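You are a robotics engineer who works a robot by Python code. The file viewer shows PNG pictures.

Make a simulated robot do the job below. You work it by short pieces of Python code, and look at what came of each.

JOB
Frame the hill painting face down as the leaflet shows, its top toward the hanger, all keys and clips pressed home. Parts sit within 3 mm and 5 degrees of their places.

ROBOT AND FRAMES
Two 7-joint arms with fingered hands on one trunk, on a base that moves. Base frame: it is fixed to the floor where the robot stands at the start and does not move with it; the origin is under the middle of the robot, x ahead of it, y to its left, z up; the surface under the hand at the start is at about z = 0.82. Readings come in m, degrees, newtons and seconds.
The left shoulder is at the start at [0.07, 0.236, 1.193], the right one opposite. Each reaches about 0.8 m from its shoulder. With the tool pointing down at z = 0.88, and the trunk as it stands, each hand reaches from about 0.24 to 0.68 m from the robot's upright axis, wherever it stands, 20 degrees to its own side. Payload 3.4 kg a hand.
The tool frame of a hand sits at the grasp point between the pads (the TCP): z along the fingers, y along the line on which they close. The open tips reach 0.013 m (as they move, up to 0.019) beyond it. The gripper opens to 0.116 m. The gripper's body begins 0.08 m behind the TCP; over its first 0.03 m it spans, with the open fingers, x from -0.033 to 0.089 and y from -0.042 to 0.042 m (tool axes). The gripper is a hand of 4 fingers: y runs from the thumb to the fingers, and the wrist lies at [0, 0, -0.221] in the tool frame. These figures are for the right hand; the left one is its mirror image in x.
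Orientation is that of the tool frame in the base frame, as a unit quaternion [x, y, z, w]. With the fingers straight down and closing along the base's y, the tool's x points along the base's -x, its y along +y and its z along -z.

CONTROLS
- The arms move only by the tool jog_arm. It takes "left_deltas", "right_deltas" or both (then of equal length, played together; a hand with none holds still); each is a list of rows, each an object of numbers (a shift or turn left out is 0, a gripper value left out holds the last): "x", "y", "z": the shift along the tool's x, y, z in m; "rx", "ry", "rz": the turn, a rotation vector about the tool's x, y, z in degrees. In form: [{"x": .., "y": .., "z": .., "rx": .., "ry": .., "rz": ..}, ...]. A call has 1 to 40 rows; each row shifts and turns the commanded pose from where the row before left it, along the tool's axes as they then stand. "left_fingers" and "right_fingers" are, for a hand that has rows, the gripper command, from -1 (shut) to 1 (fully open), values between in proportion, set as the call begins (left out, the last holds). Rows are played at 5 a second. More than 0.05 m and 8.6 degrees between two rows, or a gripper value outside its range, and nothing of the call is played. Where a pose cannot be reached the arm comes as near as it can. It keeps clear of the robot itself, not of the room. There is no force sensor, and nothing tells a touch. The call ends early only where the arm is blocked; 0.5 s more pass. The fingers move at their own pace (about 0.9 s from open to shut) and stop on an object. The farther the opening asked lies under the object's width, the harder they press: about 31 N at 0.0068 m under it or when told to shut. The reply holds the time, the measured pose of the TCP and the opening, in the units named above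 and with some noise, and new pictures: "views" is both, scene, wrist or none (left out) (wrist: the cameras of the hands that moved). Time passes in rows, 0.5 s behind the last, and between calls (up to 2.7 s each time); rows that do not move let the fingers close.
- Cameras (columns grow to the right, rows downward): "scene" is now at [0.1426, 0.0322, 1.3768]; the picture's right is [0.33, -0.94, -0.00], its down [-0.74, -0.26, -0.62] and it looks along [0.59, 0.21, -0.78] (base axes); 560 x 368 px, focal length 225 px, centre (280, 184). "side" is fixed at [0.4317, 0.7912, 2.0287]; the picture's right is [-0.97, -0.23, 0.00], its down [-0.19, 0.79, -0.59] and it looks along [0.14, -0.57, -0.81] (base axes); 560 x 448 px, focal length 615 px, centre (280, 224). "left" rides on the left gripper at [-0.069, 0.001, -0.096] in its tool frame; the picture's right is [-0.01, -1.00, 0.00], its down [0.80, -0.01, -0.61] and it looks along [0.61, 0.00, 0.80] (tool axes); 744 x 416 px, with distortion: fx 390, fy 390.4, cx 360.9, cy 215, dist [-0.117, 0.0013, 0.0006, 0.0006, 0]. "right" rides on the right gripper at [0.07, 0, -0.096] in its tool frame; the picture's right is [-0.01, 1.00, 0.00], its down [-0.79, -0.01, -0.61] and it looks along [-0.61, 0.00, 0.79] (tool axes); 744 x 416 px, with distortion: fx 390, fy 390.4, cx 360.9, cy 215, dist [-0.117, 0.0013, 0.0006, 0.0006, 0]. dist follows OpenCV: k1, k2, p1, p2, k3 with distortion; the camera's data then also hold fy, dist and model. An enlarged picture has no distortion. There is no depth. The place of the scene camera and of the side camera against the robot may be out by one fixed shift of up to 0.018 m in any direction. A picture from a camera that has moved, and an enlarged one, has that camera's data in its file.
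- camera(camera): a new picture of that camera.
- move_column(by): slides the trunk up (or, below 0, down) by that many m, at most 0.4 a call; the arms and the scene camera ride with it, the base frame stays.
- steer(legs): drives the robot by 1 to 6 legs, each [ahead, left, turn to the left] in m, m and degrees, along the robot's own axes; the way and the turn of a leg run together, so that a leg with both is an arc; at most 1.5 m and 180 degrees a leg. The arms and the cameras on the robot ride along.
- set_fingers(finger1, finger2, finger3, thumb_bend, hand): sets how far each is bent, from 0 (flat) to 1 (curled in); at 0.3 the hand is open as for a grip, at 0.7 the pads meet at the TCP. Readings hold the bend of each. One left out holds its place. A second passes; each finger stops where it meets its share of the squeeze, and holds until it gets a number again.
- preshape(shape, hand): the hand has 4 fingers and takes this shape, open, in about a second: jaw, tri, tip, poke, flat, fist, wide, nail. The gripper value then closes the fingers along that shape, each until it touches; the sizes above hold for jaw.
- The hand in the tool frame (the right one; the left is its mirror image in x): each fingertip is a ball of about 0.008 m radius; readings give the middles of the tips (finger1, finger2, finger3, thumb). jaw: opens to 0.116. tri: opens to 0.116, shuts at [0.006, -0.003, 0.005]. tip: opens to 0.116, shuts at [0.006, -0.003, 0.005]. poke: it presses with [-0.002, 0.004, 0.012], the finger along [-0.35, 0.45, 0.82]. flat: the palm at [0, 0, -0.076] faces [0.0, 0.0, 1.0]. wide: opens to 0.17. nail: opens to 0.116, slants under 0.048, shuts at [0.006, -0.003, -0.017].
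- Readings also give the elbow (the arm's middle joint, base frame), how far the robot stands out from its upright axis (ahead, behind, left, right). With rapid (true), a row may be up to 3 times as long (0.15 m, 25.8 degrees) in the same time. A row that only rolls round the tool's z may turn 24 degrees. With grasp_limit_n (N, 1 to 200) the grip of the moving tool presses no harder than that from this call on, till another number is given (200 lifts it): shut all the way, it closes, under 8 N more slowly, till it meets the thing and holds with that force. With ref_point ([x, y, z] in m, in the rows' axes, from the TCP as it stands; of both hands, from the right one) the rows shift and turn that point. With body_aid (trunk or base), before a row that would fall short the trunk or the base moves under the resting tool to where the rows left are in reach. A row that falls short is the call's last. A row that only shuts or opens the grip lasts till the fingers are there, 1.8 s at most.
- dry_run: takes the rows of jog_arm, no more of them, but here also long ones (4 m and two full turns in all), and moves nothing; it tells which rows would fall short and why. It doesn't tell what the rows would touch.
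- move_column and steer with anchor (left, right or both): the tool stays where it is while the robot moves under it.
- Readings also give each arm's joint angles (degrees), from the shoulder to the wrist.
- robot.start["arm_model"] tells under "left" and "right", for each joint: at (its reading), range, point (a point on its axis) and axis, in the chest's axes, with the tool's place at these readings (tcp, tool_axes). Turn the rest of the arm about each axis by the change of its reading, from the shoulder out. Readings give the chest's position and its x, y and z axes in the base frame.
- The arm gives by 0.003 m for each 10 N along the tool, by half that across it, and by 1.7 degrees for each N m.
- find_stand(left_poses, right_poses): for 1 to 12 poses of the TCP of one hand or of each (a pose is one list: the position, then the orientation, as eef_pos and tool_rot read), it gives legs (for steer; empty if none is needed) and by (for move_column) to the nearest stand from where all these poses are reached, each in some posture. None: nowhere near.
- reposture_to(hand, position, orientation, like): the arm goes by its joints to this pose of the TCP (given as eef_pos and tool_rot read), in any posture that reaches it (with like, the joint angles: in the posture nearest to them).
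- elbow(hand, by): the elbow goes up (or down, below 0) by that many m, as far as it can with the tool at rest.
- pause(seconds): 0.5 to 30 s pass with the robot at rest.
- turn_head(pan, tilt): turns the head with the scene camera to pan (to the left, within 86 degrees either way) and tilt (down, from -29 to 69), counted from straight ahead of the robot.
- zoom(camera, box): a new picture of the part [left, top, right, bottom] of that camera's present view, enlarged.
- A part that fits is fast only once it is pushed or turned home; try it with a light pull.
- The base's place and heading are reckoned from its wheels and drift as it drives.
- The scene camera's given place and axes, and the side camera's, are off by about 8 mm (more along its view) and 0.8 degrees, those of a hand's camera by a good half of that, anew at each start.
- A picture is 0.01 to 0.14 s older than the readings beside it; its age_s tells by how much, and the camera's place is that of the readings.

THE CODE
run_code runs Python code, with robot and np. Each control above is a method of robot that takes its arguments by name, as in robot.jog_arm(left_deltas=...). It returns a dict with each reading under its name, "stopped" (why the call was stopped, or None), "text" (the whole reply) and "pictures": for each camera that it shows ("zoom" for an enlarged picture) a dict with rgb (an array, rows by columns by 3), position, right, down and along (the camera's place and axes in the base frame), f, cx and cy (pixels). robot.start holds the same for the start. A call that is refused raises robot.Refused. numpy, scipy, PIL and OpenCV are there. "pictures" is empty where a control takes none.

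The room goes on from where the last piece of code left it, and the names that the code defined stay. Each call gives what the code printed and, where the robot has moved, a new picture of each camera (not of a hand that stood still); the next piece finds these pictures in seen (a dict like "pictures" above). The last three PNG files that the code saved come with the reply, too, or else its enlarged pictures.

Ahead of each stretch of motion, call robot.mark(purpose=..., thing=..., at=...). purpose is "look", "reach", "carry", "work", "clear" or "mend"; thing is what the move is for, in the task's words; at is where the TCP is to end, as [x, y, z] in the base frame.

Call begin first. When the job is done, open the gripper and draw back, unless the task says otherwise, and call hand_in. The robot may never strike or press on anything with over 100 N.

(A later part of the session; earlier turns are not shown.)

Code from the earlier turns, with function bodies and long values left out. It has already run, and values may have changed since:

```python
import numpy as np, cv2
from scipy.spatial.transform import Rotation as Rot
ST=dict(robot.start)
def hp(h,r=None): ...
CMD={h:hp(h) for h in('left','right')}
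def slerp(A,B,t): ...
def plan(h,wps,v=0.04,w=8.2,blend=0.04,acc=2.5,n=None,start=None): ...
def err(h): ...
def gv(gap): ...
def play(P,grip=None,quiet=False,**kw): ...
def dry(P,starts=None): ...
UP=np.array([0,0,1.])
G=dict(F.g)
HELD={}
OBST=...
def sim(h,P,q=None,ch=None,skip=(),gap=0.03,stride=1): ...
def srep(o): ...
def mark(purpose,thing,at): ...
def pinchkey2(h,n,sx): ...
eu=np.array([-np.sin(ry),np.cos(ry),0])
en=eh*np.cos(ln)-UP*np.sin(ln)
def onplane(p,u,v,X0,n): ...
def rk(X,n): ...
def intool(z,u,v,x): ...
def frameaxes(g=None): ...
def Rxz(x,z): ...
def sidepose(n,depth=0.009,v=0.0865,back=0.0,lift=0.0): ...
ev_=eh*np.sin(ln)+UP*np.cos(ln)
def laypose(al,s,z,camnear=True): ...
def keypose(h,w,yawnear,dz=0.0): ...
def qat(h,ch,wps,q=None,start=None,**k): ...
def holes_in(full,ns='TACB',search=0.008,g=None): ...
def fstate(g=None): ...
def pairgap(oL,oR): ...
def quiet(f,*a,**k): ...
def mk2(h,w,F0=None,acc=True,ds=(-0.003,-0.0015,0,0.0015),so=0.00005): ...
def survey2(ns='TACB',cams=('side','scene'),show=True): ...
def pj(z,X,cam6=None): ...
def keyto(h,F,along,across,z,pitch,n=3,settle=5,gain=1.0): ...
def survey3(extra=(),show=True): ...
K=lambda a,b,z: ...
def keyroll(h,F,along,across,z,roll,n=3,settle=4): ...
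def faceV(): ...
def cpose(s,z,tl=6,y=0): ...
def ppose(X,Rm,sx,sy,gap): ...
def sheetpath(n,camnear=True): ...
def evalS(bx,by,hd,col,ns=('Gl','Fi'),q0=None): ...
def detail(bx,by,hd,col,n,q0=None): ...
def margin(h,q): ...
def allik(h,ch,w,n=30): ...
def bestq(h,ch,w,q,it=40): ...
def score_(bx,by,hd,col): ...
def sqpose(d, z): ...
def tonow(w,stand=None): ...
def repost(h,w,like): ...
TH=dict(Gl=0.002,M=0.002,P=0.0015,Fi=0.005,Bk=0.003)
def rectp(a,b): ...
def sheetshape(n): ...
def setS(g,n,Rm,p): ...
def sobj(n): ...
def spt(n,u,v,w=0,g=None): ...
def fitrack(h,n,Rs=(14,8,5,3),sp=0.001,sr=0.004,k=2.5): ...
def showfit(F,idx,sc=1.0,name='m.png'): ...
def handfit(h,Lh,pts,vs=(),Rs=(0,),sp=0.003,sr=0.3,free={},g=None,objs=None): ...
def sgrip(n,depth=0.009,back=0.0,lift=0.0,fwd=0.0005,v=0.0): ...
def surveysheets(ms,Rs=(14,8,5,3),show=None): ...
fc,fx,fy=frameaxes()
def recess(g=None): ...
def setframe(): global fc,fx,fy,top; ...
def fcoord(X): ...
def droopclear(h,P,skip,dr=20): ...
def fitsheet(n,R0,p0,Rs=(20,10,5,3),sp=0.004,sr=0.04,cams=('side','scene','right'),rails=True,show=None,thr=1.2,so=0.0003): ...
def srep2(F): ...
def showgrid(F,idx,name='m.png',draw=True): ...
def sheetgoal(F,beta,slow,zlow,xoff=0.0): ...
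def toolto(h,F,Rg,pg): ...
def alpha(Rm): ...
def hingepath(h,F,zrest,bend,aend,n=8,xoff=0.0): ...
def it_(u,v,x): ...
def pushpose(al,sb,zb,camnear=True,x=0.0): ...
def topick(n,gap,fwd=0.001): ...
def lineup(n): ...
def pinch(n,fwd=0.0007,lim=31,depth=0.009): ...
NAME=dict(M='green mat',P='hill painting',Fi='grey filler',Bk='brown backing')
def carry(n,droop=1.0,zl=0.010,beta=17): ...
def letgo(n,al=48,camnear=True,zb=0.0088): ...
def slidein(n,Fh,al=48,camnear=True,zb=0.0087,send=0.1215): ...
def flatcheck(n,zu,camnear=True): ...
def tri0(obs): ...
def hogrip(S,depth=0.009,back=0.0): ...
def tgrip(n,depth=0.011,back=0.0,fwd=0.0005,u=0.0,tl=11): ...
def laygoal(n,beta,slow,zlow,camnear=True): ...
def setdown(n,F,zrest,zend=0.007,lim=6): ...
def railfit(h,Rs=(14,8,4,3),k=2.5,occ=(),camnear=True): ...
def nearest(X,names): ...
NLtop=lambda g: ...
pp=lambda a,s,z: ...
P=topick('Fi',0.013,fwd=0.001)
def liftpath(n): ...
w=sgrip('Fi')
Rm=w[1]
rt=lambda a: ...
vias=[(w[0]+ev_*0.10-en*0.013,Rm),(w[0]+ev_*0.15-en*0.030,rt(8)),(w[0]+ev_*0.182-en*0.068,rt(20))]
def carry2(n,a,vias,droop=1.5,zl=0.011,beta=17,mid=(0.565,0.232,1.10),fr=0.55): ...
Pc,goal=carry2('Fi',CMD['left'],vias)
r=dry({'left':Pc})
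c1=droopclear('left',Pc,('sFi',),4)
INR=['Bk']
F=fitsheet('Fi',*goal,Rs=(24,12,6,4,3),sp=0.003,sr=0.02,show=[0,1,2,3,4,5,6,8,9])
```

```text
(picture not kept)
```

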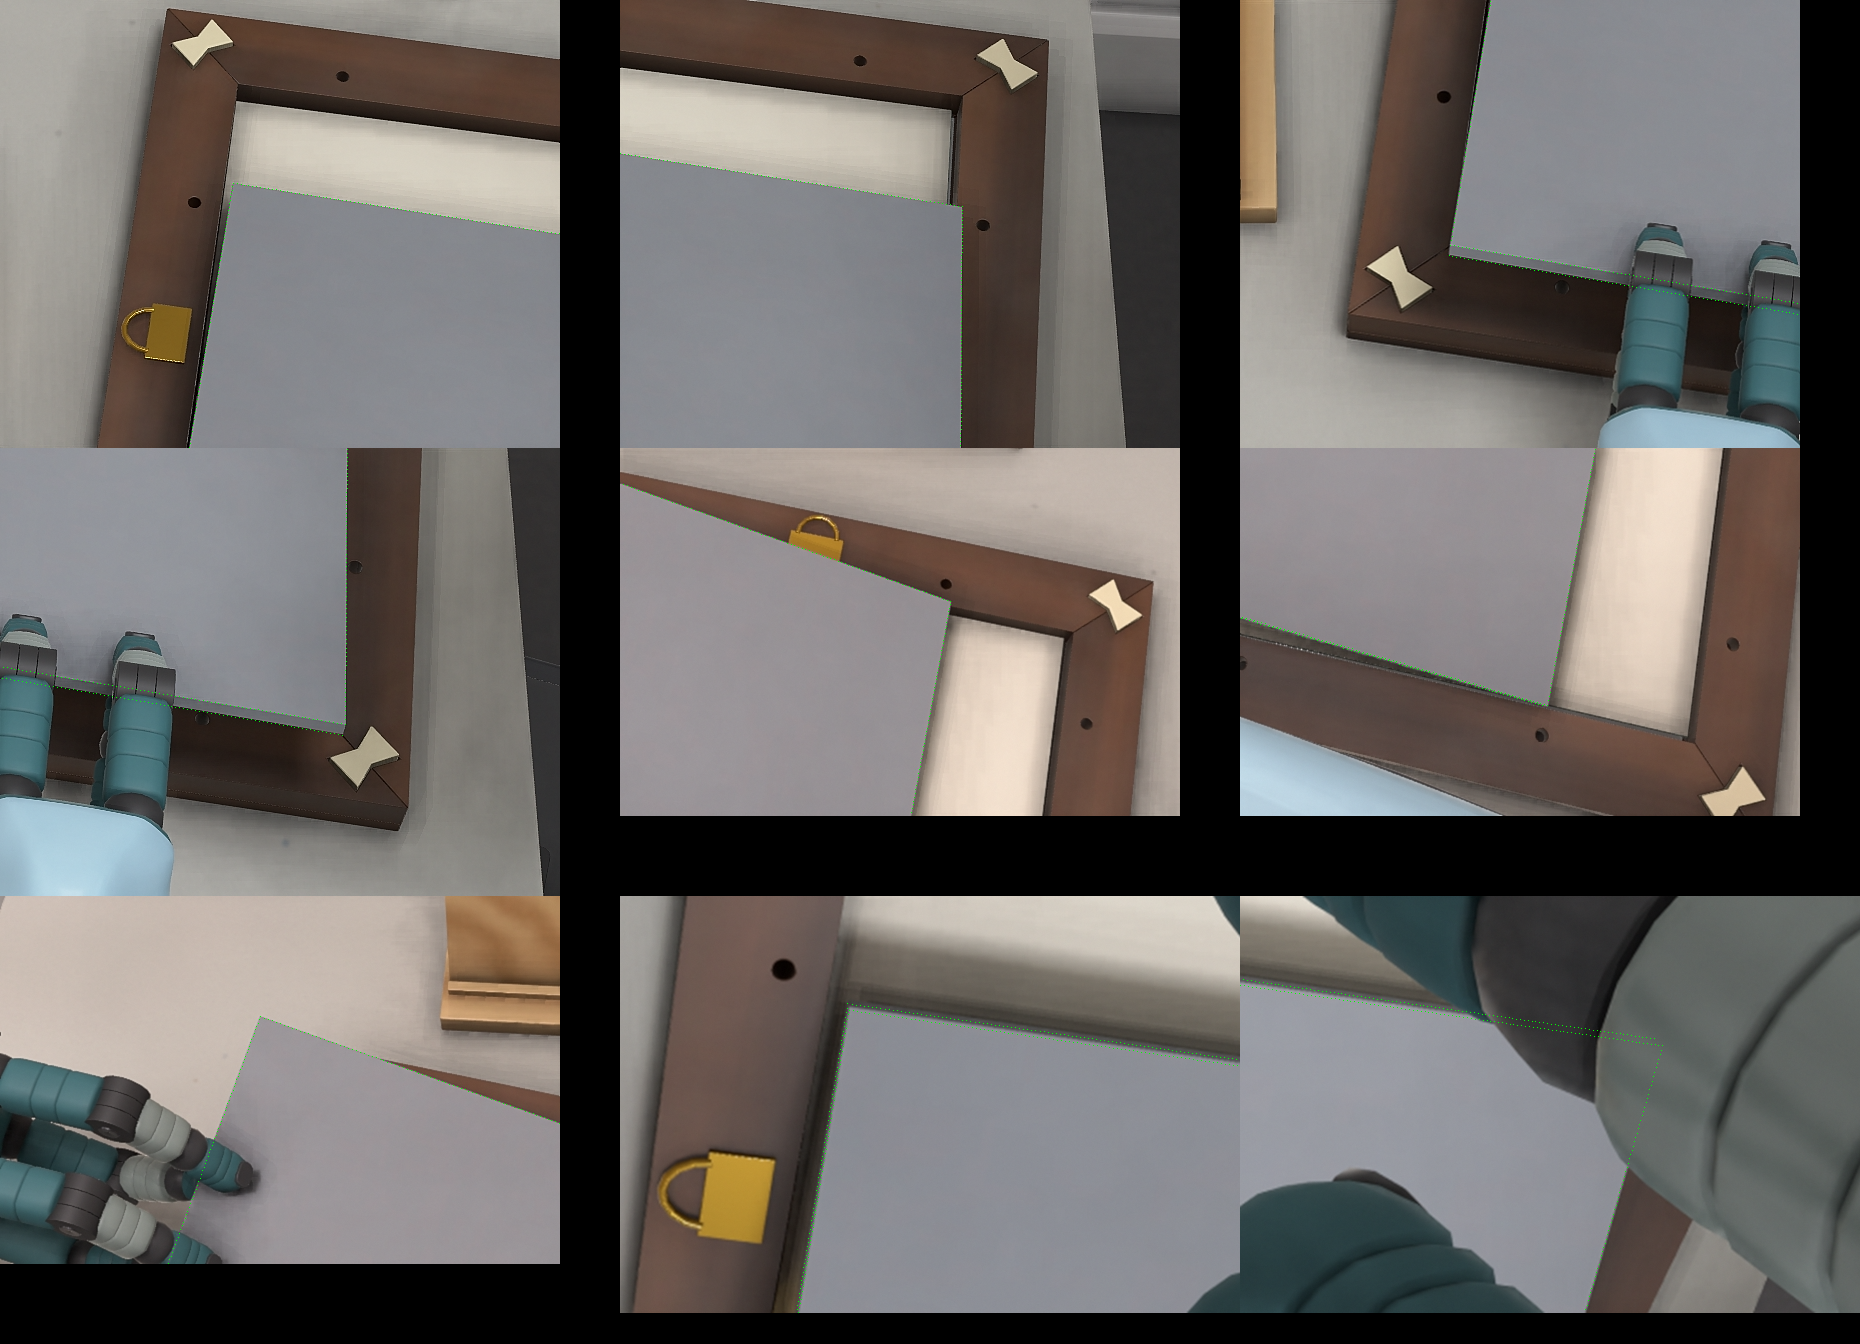

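```python
import inspect
print(F.n,F.cs)
F=fitsheet('Fi',F.R,F.p,Rs=(8,5,3,2),sp=0.002,sr=0.02,show=[0,1,2,3,4,5,6,7,8,9,10,11])
print(CMD['left'],err('left'),alpha(CMD['left'][1]))
```

```text
Fi {'NL': [-86.0, 163.6, 76.5], 'FL': [86.9, 161.1, 78.5], 'NR': [-88.5, -58.7, 7.0], 'FR': [84.5, -61.2, 8.9]}
{'NL': [-86.0, 163.7, 76.9], 'FL': [86.9, 161.2, 78.8], 'NR': [-88.5, -58.5, 7.1], 'FR': [84.4, -61.1, 9.1]} slope 17.4 yaw -0.65 roll 0.64
   [('si', 48, 0.12), ('si', 46, 0.19), ('si', 54, 0.57), ('si', 53, 0.37), ('sc', 44, 0.28), ('sc', 62, 0.66), ('sc', 34, 0.23), ('sc', 49, 0.51), ('ri', 78, 0.26), ('ri', 31, 0.12), ('ri', 30, 0.32), ('ri', 13, 2.44)]
(array([0.4108, 0.2215, 0.9199]), array([[ 0.9971,  0.0202,  0.0728],
       [ 0.0755, -0.2665, -0.9609],
       [-0.    ,  0.9636, -0.2672]])) (array([ 3.333 ,  0.2105, -2.0374]), array([-0.2983,  0.1118, -0.3752])) 15.499999999999993
at 434 s; pictures: t.png, m.png
```

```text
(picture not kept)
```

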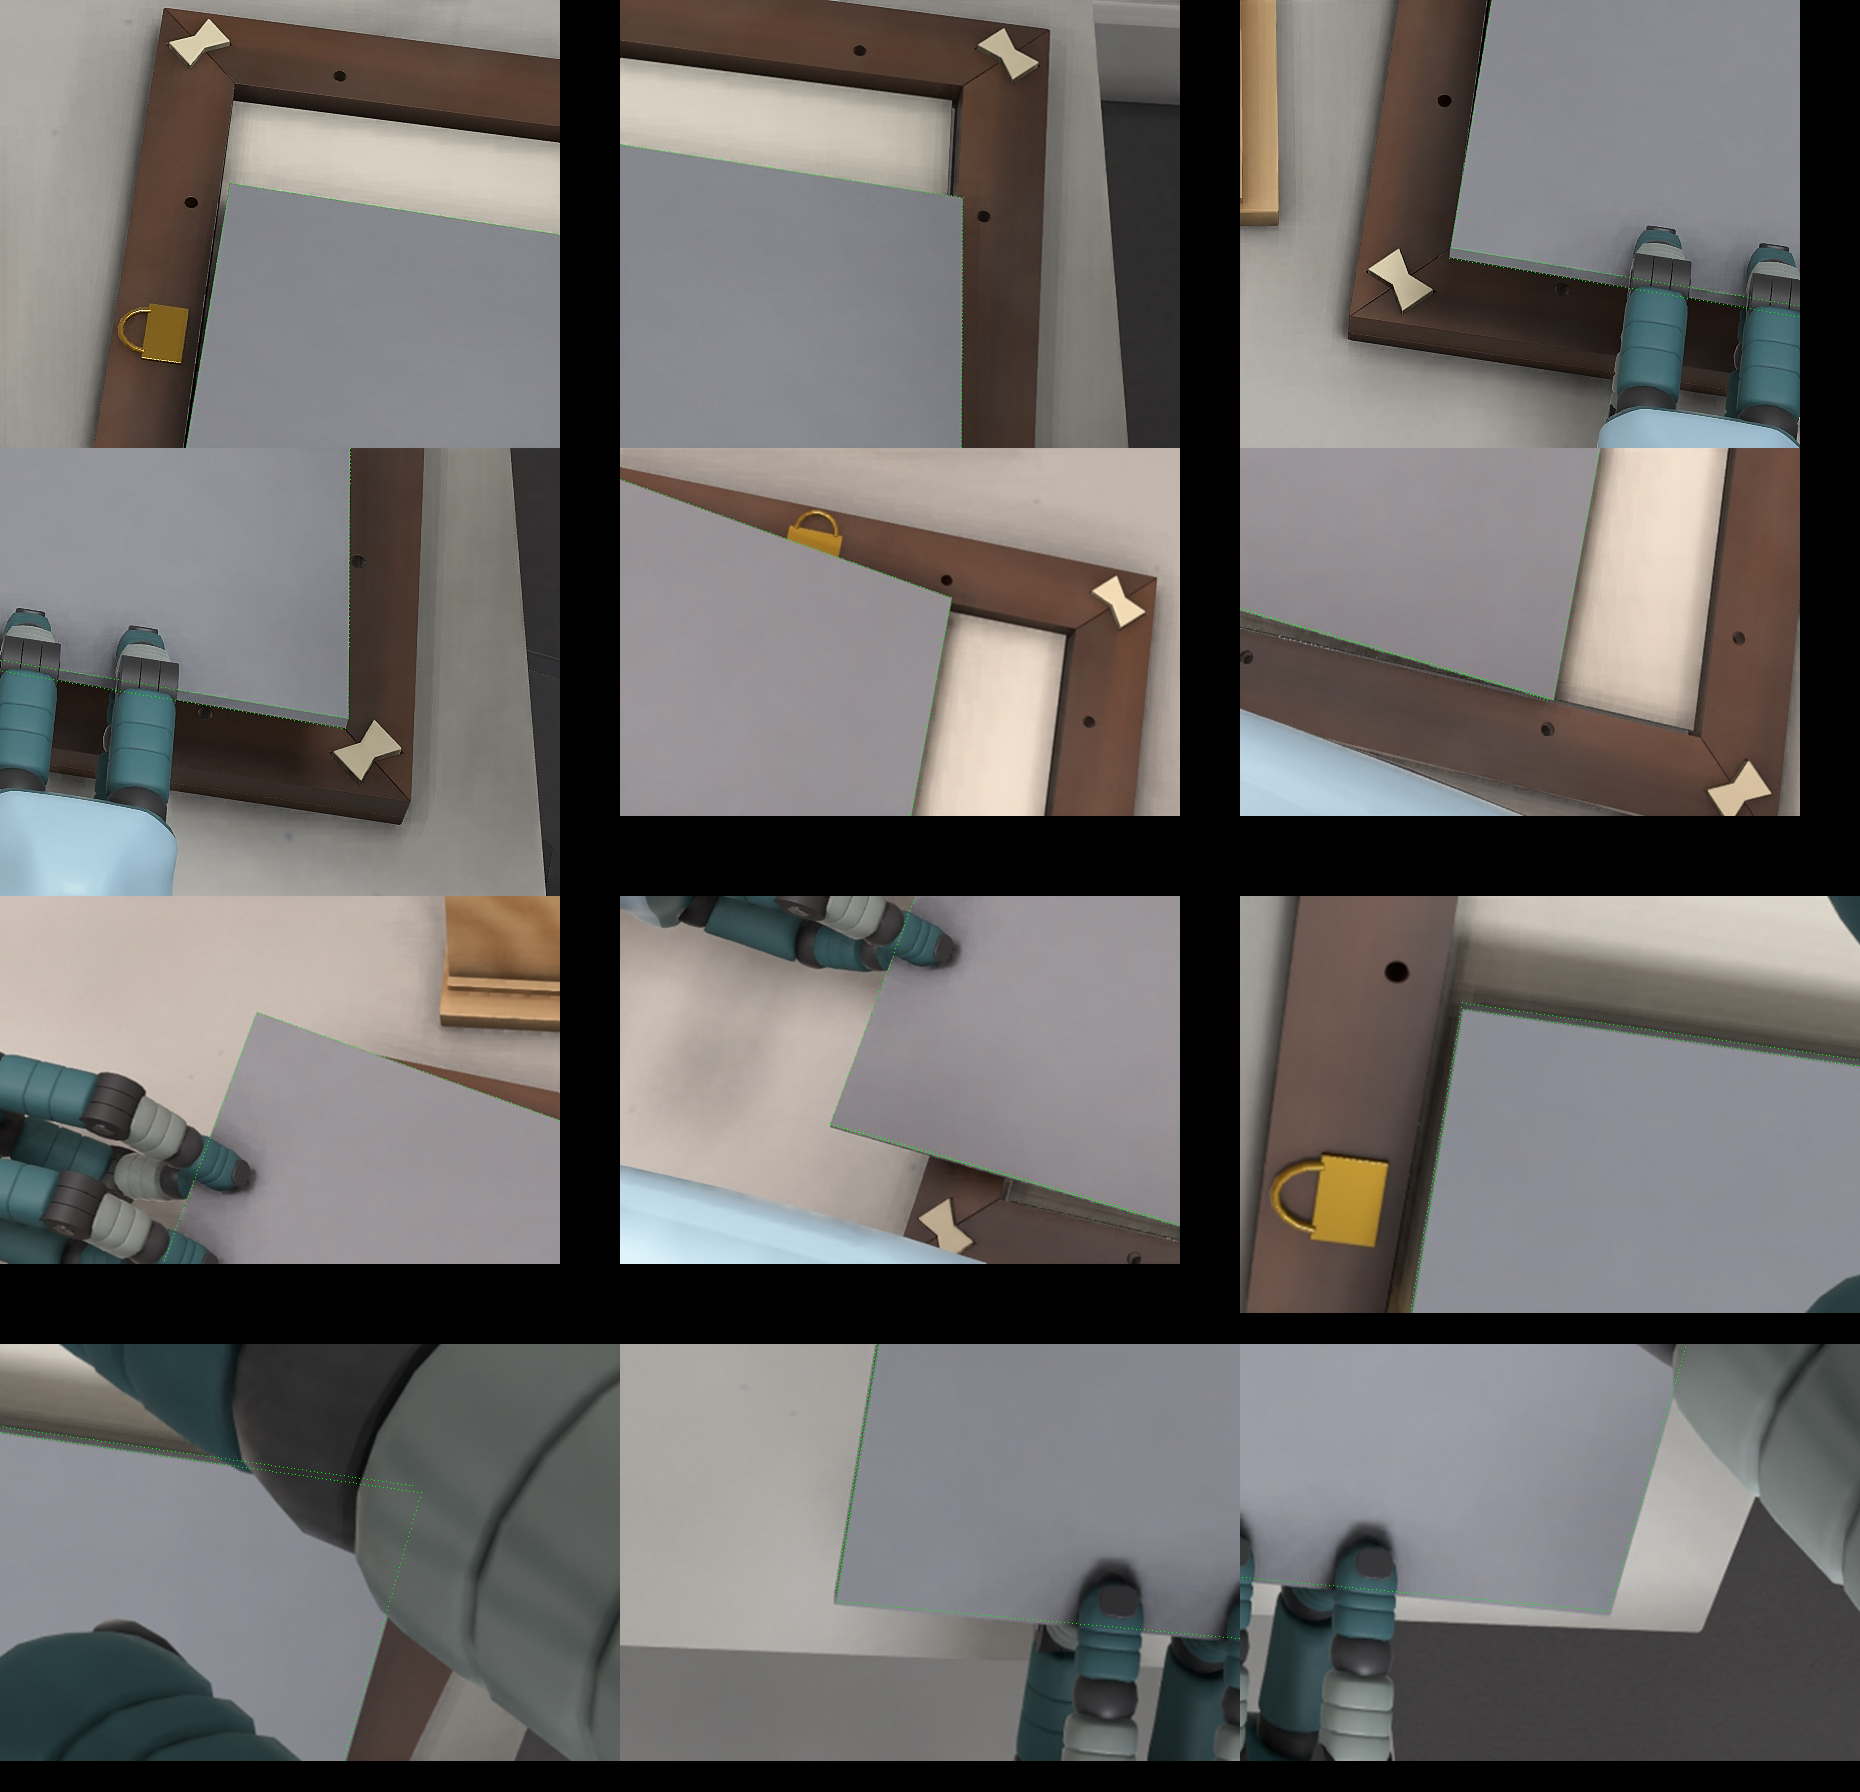

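```python
mark('carry',NAME['Fi']+' (lay into the frame)',pushpose(35,0.175,-0.008)[0].tolist())
F=setdown('Fi',F,-0.0081)
```

```text
4 [ -0.4 166.7  12.7] every row is in reach
(array([ 1.8443, -1.0282, -0.6345]), array([-0.5139,  0.2952, -0.1208]))
(array([ 1.9067, -0.2169,  0.1725]), array([-0.4764,  0.0577, -0.42  ])) [[-0.019, 0.0065, 0.0038], [0.0191, 0.0067, 0.0038], [0.0191, -0.0117, 0.0047], [-0.0187, -0.012, 0.0061]] 437.0
{'NL': [-87.4, 172.3, 7.2], 'FL': [85.6, 172.8, 7.2], 'NR': [-86.7, -60.2, -7.9], 'FR': [86.3, -59.7, -7.9]} slope 3.7 yaw 0.17 roll 0.01
   [('si', 46, 0.3), ('si', 45, 0.37), ('si', 43, 0.77), ('si', 42, 0.65), ('sc', 44, 0.36), ('sc', 62, 0.64), ('sc', 39, 0.38), ('sc', 53, 0.77), ('ri', 52, 0.63), ('ri', 16, 0.34), ('ri', 46, 1.19), ('ri', 16, 0.28)]
at 437 s; pictures: scene, left, side, t.png, m.png
```

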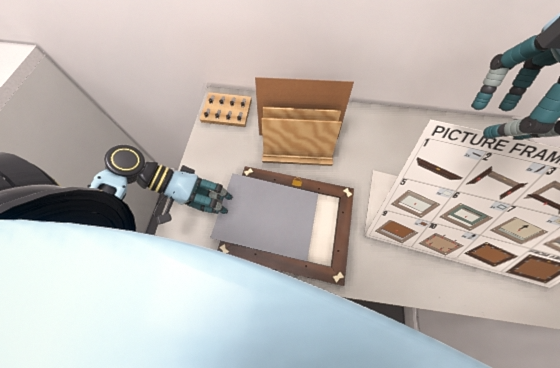

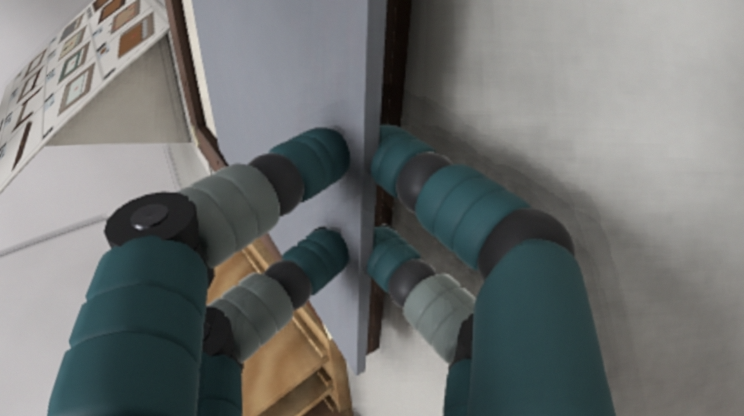

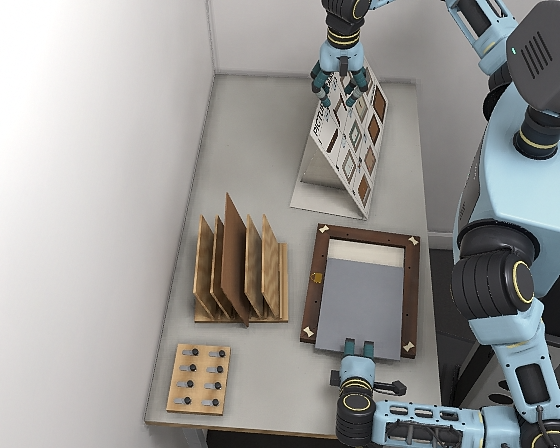

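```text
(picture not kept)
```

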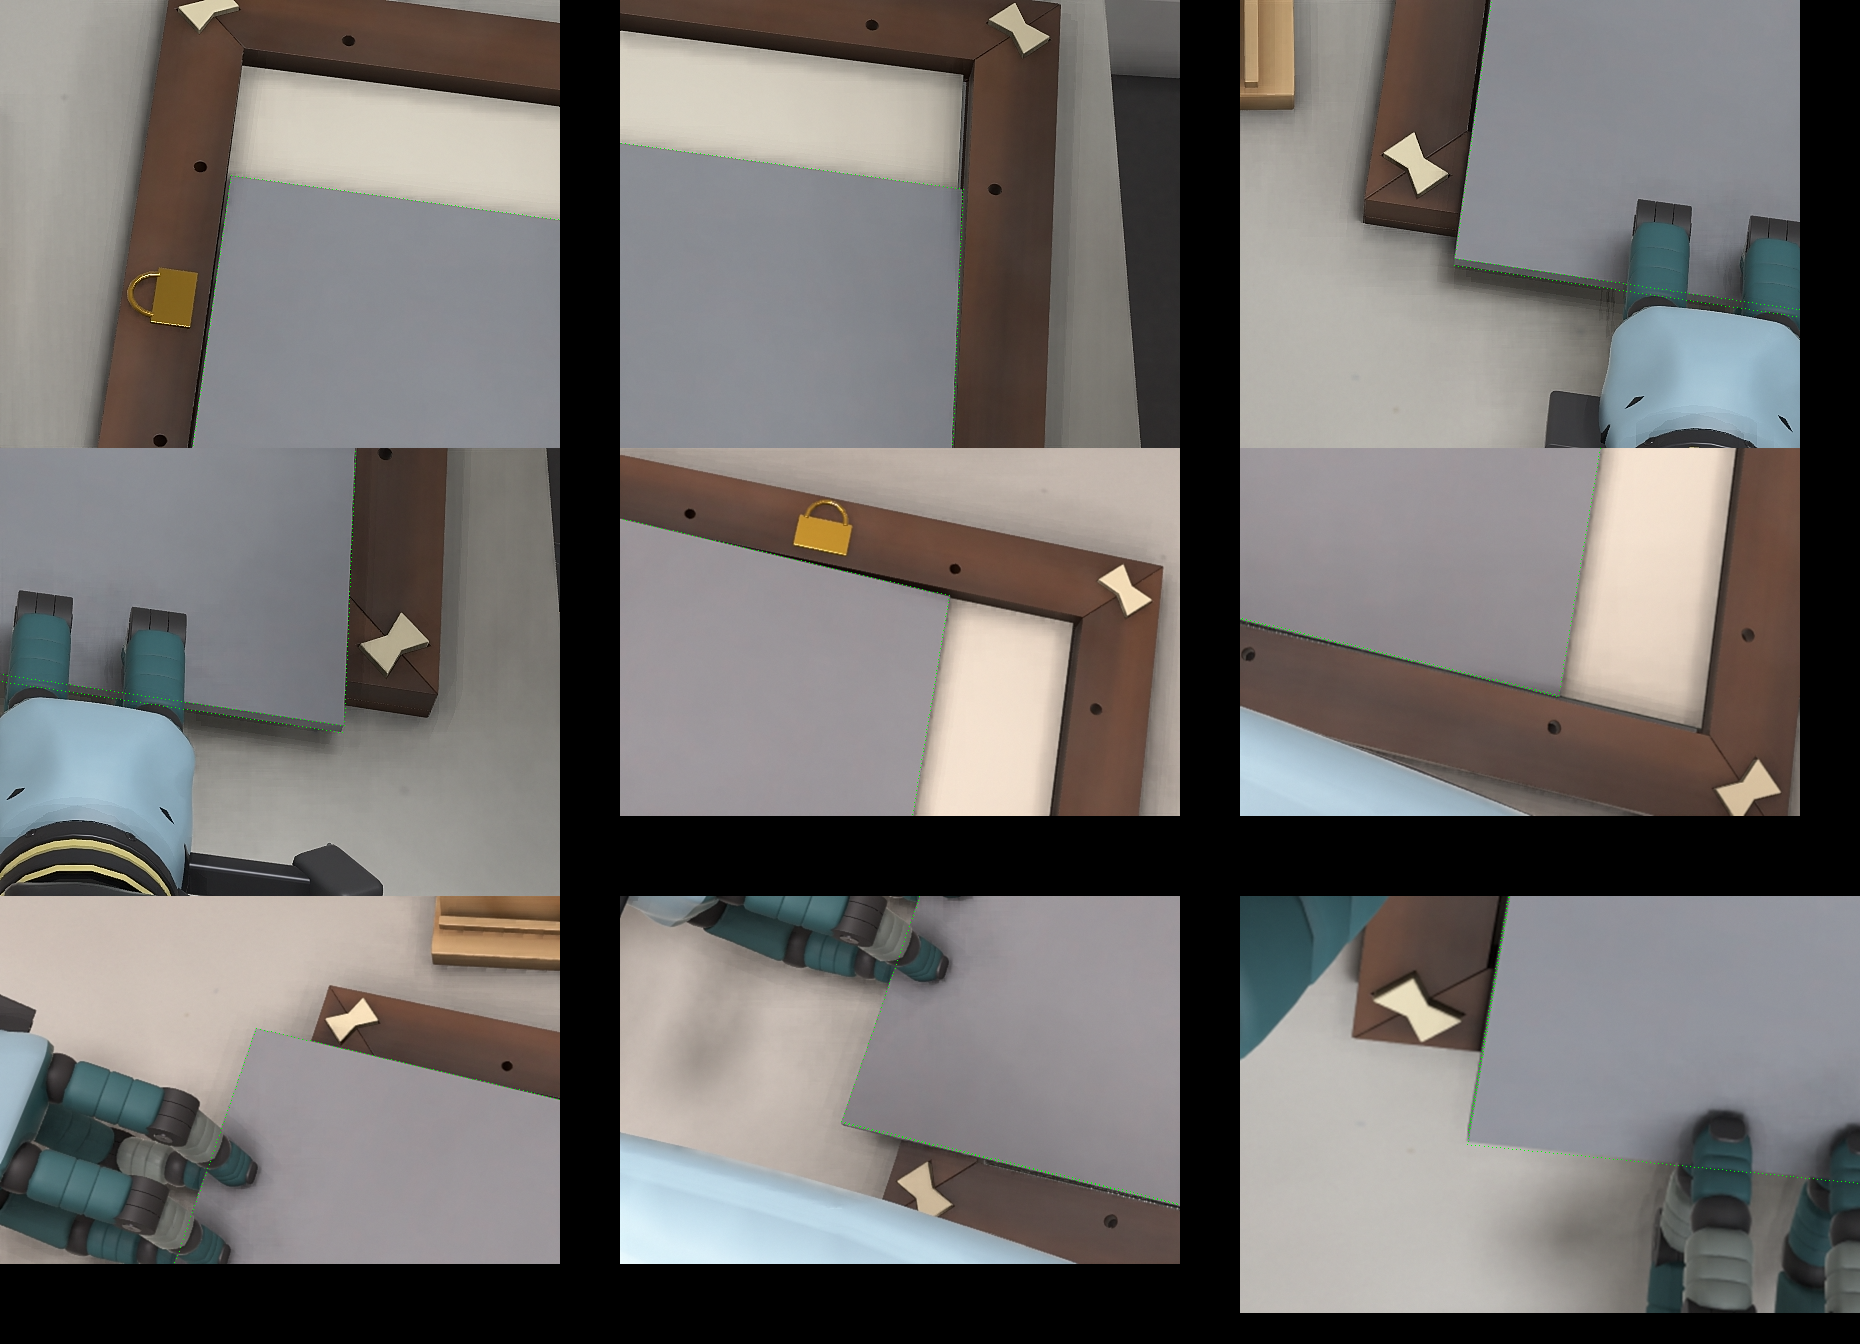

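```python
P=letgo('Fi',al=42,zb=0.0104)
Rg,pg=sheetgoal(F,np.degrees(np.arctan(8.1/178)),-0.060,-0.0081)
F=fitsheet('Fi',Rg,pg,Rs=(10,6,3,2),sp=0.002,sr=0.01,show=[0,1,2,3,6,7]); G.update({k:v for k,v in F.g.items() if k.startswith('sFi')})
Fh=railfit('left',occ=['sFi']); print(fcoord(Fh.t),fcoord(CMD['left'][0]),fcoord(hp('left')[0]))
```

```text
(array([ 1.6498, -0.9547, -0.4649]), array([-0.1062,  0.1976, -0.2089])) [[-0.0193, 0.016, 0.0042], [0.019, 0.0147, 0.0045], [0.0193, -0.0147, 0.0052], [-0.0196, -0.0152, 0.0054]]
{'NL': [-87.0, 174.8, 4.1], 'FL': [86.0, 174.4, 3.9], 'NR': [-87.6, -57.7, -9.9], 'FR': [85.4, -58.2, -10.1]} slope 3.4 yaw -0.15 roll -0.05
   [('si', 45, 0.21), ('si', 45, 0.26), ('si', 29, 0.51), ('si', 29, 0.43), ('sc', 44, 0.96), ('sc', 53, 0.83), ('sc', 26, 0.43), ('sc', 51, 0.81), ('ri', 55, 0.27), ('ri', 21, 0.11), ('ri', 57, 0.55), ('ri', 23, 0.37)]
true-cmd [ 1.58 -0.35 -1.42] [-0.04  0.4  -0.08] true-read [-0.07  0.61 -0.96] [0.07 0.2  0.13] [('le', 'T', 18, 0.46), ('le', 'C', 9, 1.76), ('le', 'T', 25, 0.22), ('le', 'A', 3, 0.63), ('le', 'T', 29, 0.76), ('le', 'A', 18, 0.27), ('le', 'T', 40, 0.43), ('le', 'C', 21, 0.4), ('le', 'T', 36, 0.48), ('le', 'C', 55, 0.46)]
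[  1.2 176.2  23.5] [ -0.4 176.7  24.9] [  1.2 175.6  24.4]
at 439 s; pictures: scene, left, side, m.png, t.png
```

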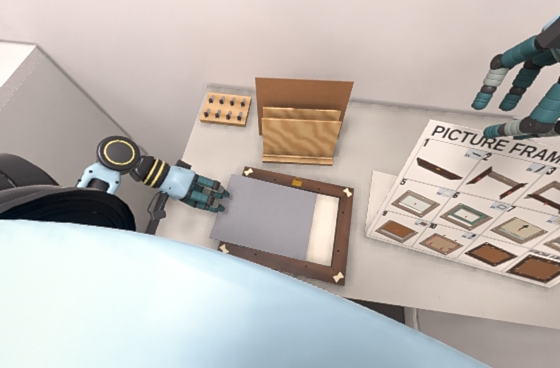

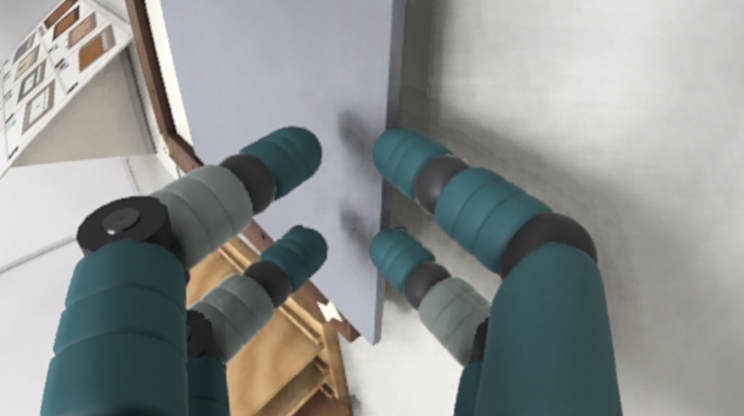

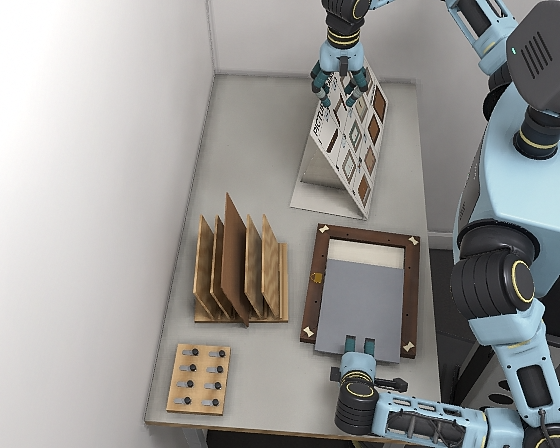

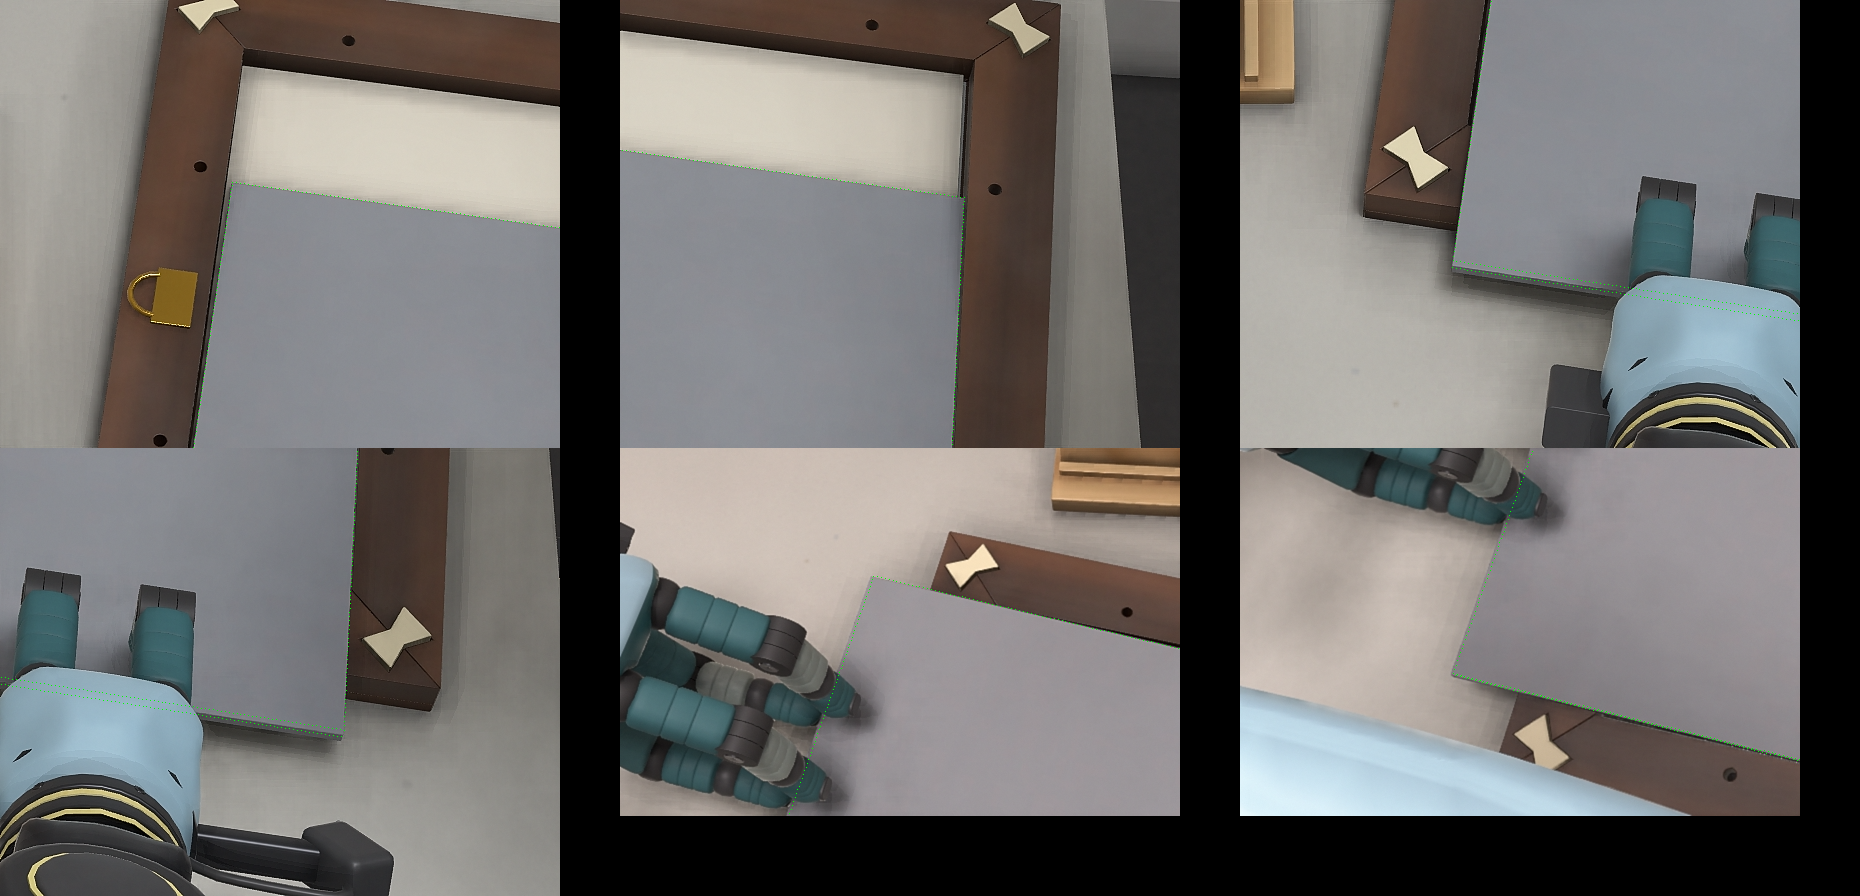

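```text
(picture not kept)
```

```python
slidein('Fi',Fh,al=42,zb=0.0102,send=0.1195)
survey2(); setframe(); F=flatcheck('Fi',-0.0081)
```

```text
(array([-1.3527, -1.0898,  1.5351]), array([-0.0477, -0.1614, -0.1781])) [[-0.0193, 0.016, 0.0042], [0.019, 0.0147, 0.0045], [0.0193, -0.0147, 0.0052], [-0.0196, -0.0152, 0.0054]] [-43.3, 18.1, 15.3, 134.4, 70.7, -83.9, -80.6]
['siT1', 'siT2', 'siA1', 'siA2', 'siC1', 'siC2', 'siB1', 'siB2', 'scT1', 'scT2', 'scA1', 'scC1', 'scC2', 'scB1', 'scB2'] rms mm 0.06 moved [ 0.01 -0.03  0.    0.07  0.06 -0.04 -0.06  0.01 -0.07  0.06 -0.04  0.06]
angles T,A,C,B 4.37 4.33 4.39 4.35
{'FL': (0.1, 0.33), 'FR': (0.15, -0.2), 'NL': (0.17, 0.03), 'NR': (0.09, 0.25)}
   A ends off (along T, inward) [[-0.2, 0.3], [0.0, 0.3]]
   C ends off (along T, inward) [[-0.0, 0.2], [0.0, 0.2]]
   B ends off (along T, inward) [[-0.1, 0.4], [-0.1, 0.5]]
recess {'FL': [88.2, 117.9], 'FR': [88.2, -117.9], 'NL': [-88.2, 118.0], 'NR': [-88.2, -118.0]} [0.4227 0.0646 0.8402]
{'NL': [-87.5, 117.2, -8.6], 'FL': [85.5, 116.8, -8.6], 'NR': [-88.0, -115.8, -8.6], 'FR': [85.0, -116.2, -8.6]} slope -0.0 yaw -0.12 roll -0.0
   [('si', 46, 0.12), ('si', 45, 0.12), ('si', 17, 0.65), ('si', 18, 0.11), ('sc', 43, 0.15), ('sc', 41, 0.09), ('sc', 33, 0.19), ('sc', 39, 0.12), ('ri', 39, 0.17), ('ri', 3, 1.01), ('ri', 59, 0.54), ('ri', 25, 0.27)]
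at 441 s; pictures: scene, left, side, t.png, m.png
```

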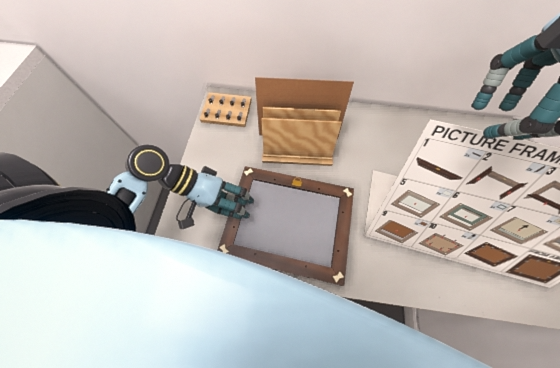

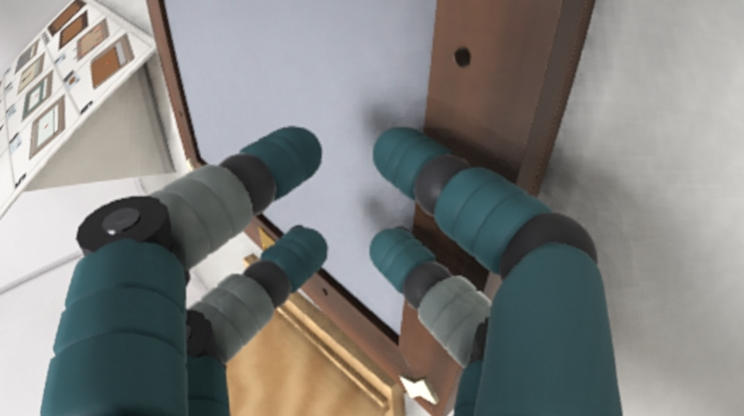

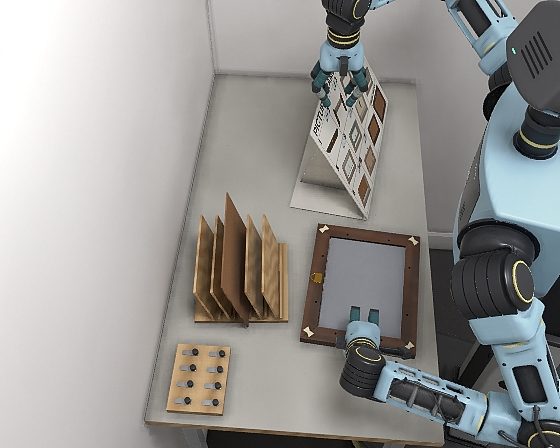

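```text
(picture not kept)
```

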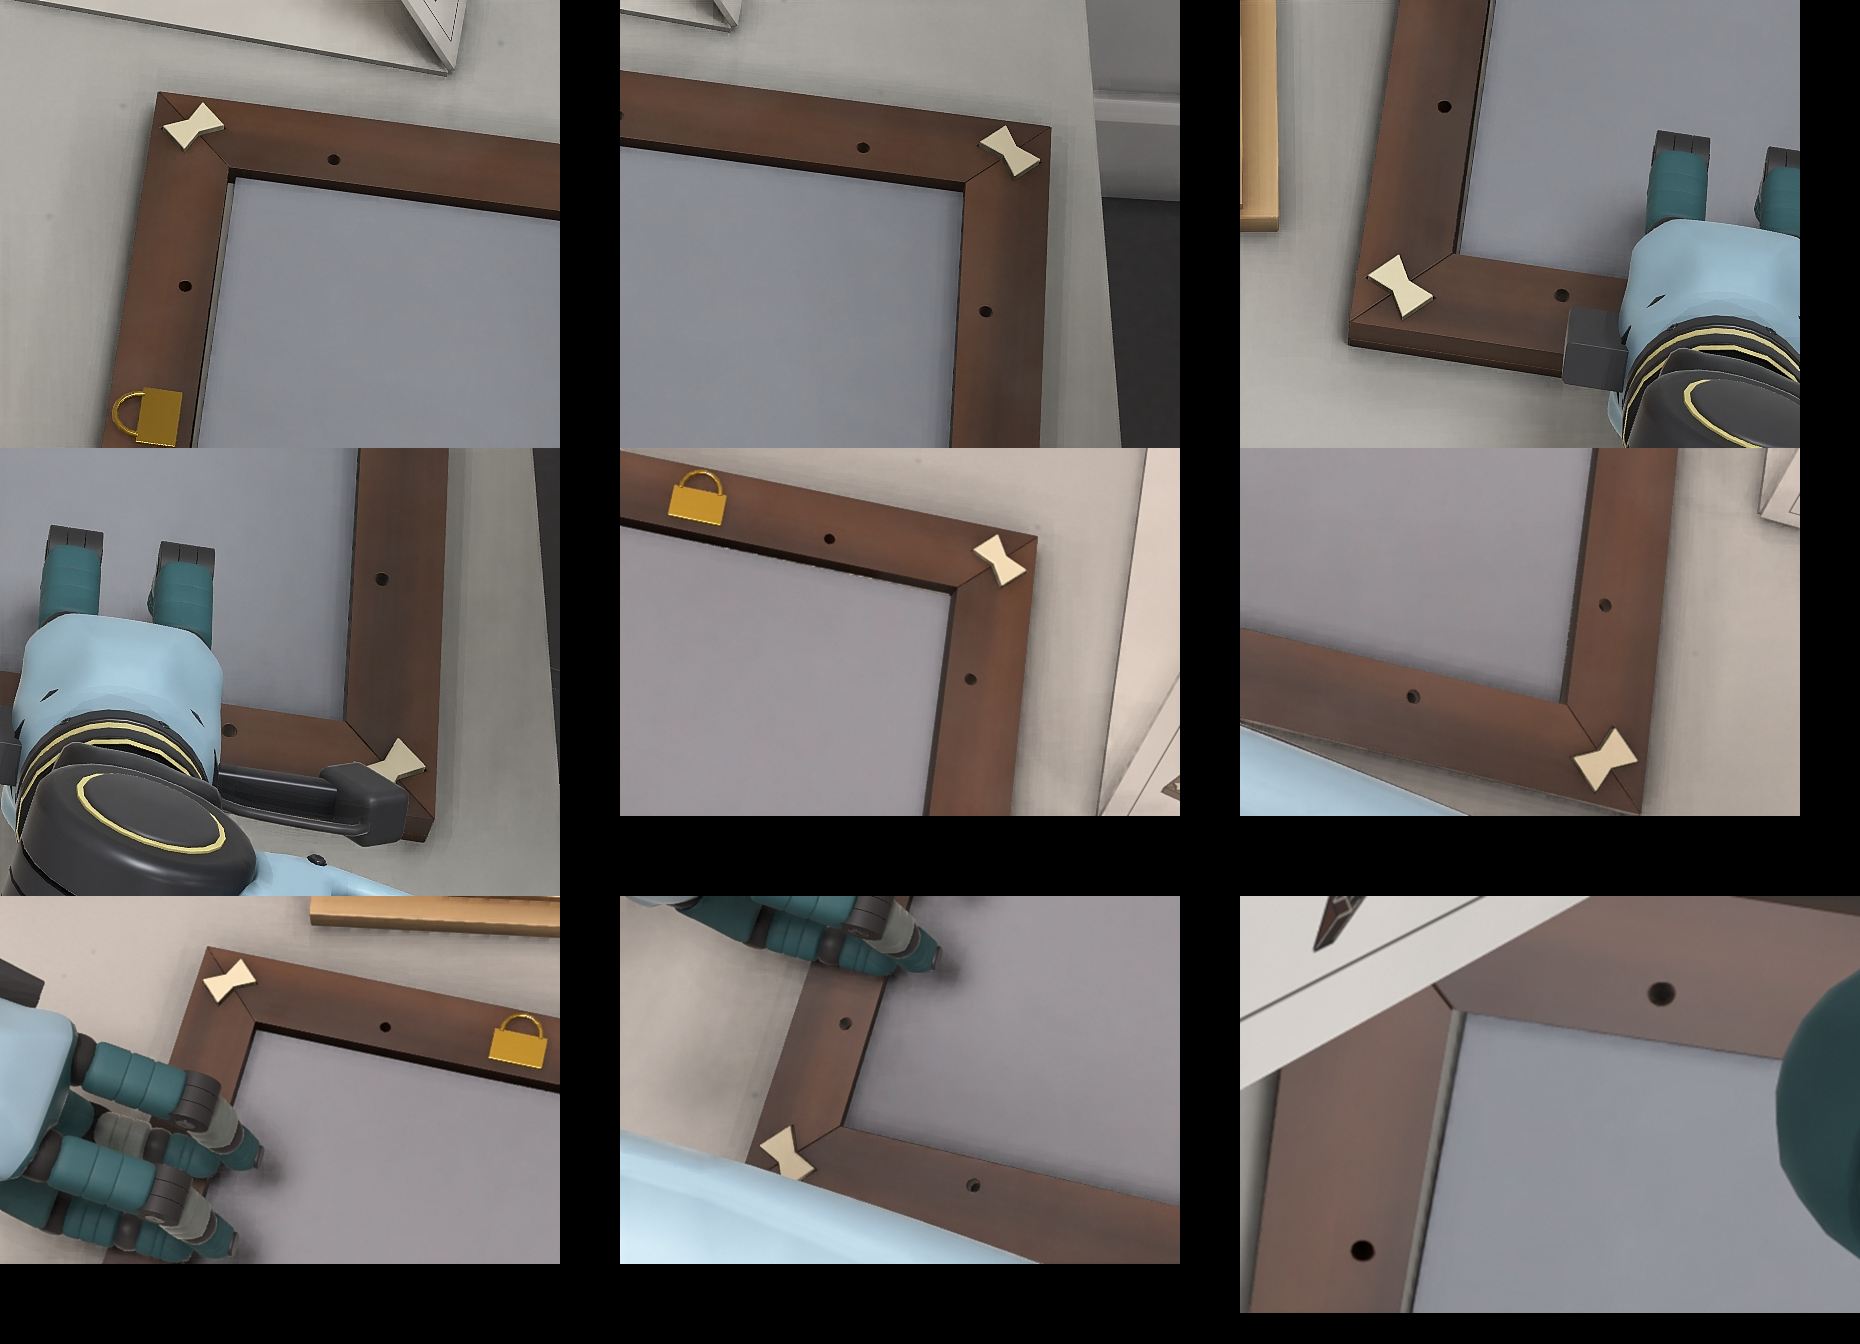

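```python
G.update({k:v for k,v in F.g.items() if k.startswith('sFi')})
print(INR,HELD.keys(),TH,NAME)
```

```text
['Bk'] dict_keys(['left', 'right']) {'Gl': 0.002, 'M': 0.002, 'P': 0.0015, 'Fi': 0.005, 'Bk': 0.003} {'M': 'green mat', 'P': 'hill painting', 'Fi': 'grey filler', 'Bk': 'brown backing'}
at 441 s; pictures: none, as the robot has not moved
```

```python
Fs=surveysheets(['Bk'],show=[0,1,2,3]); G.update({k:v for k,v in Fs.g.items() if k.startswith('sBk')})
print(HELD['left'])
P=topick('Bk',0.011)
```

```text
Bk [-0.5 -0.3  1.1] [ 0.78 -0.06 -0.01]
(array([[ 0., -1., -0.],
       [ 0., -0.,  1.],
       [-1.,  0.,  0.]]), array([0.    , 0.0003, 0.1115]))
19 ({'e': 0.0, 'lim': 8.124, 'sBk': 0.005, 'dP': 0.05, 'dGl': 0.025, 'dBk': 0.021, 'dM': 0.031, 'dFi': 0.057, 'table': 0.027}, [10.0, 23.0, 12.0, 65.0, 110.0, -92.0, 5.0]) lowest over clips 0.86 every row is in reach
at 441 s; pictures: scene, side, t.png, m.png
```

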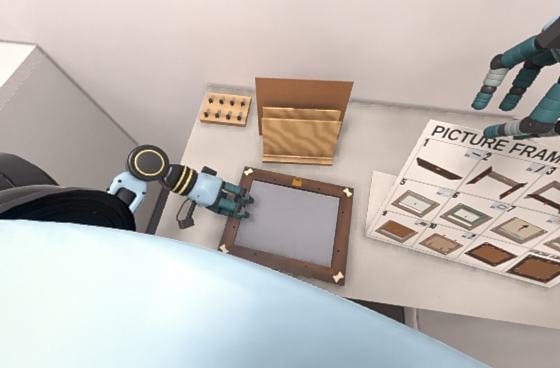

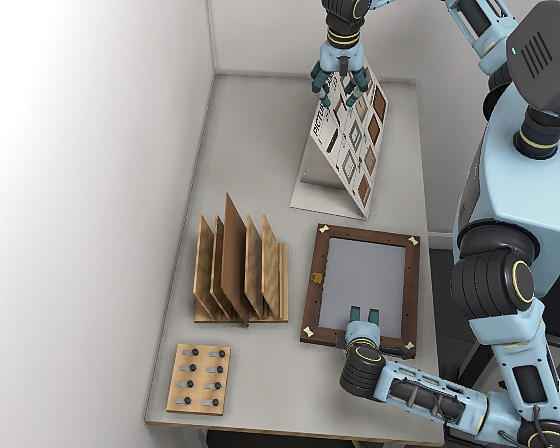

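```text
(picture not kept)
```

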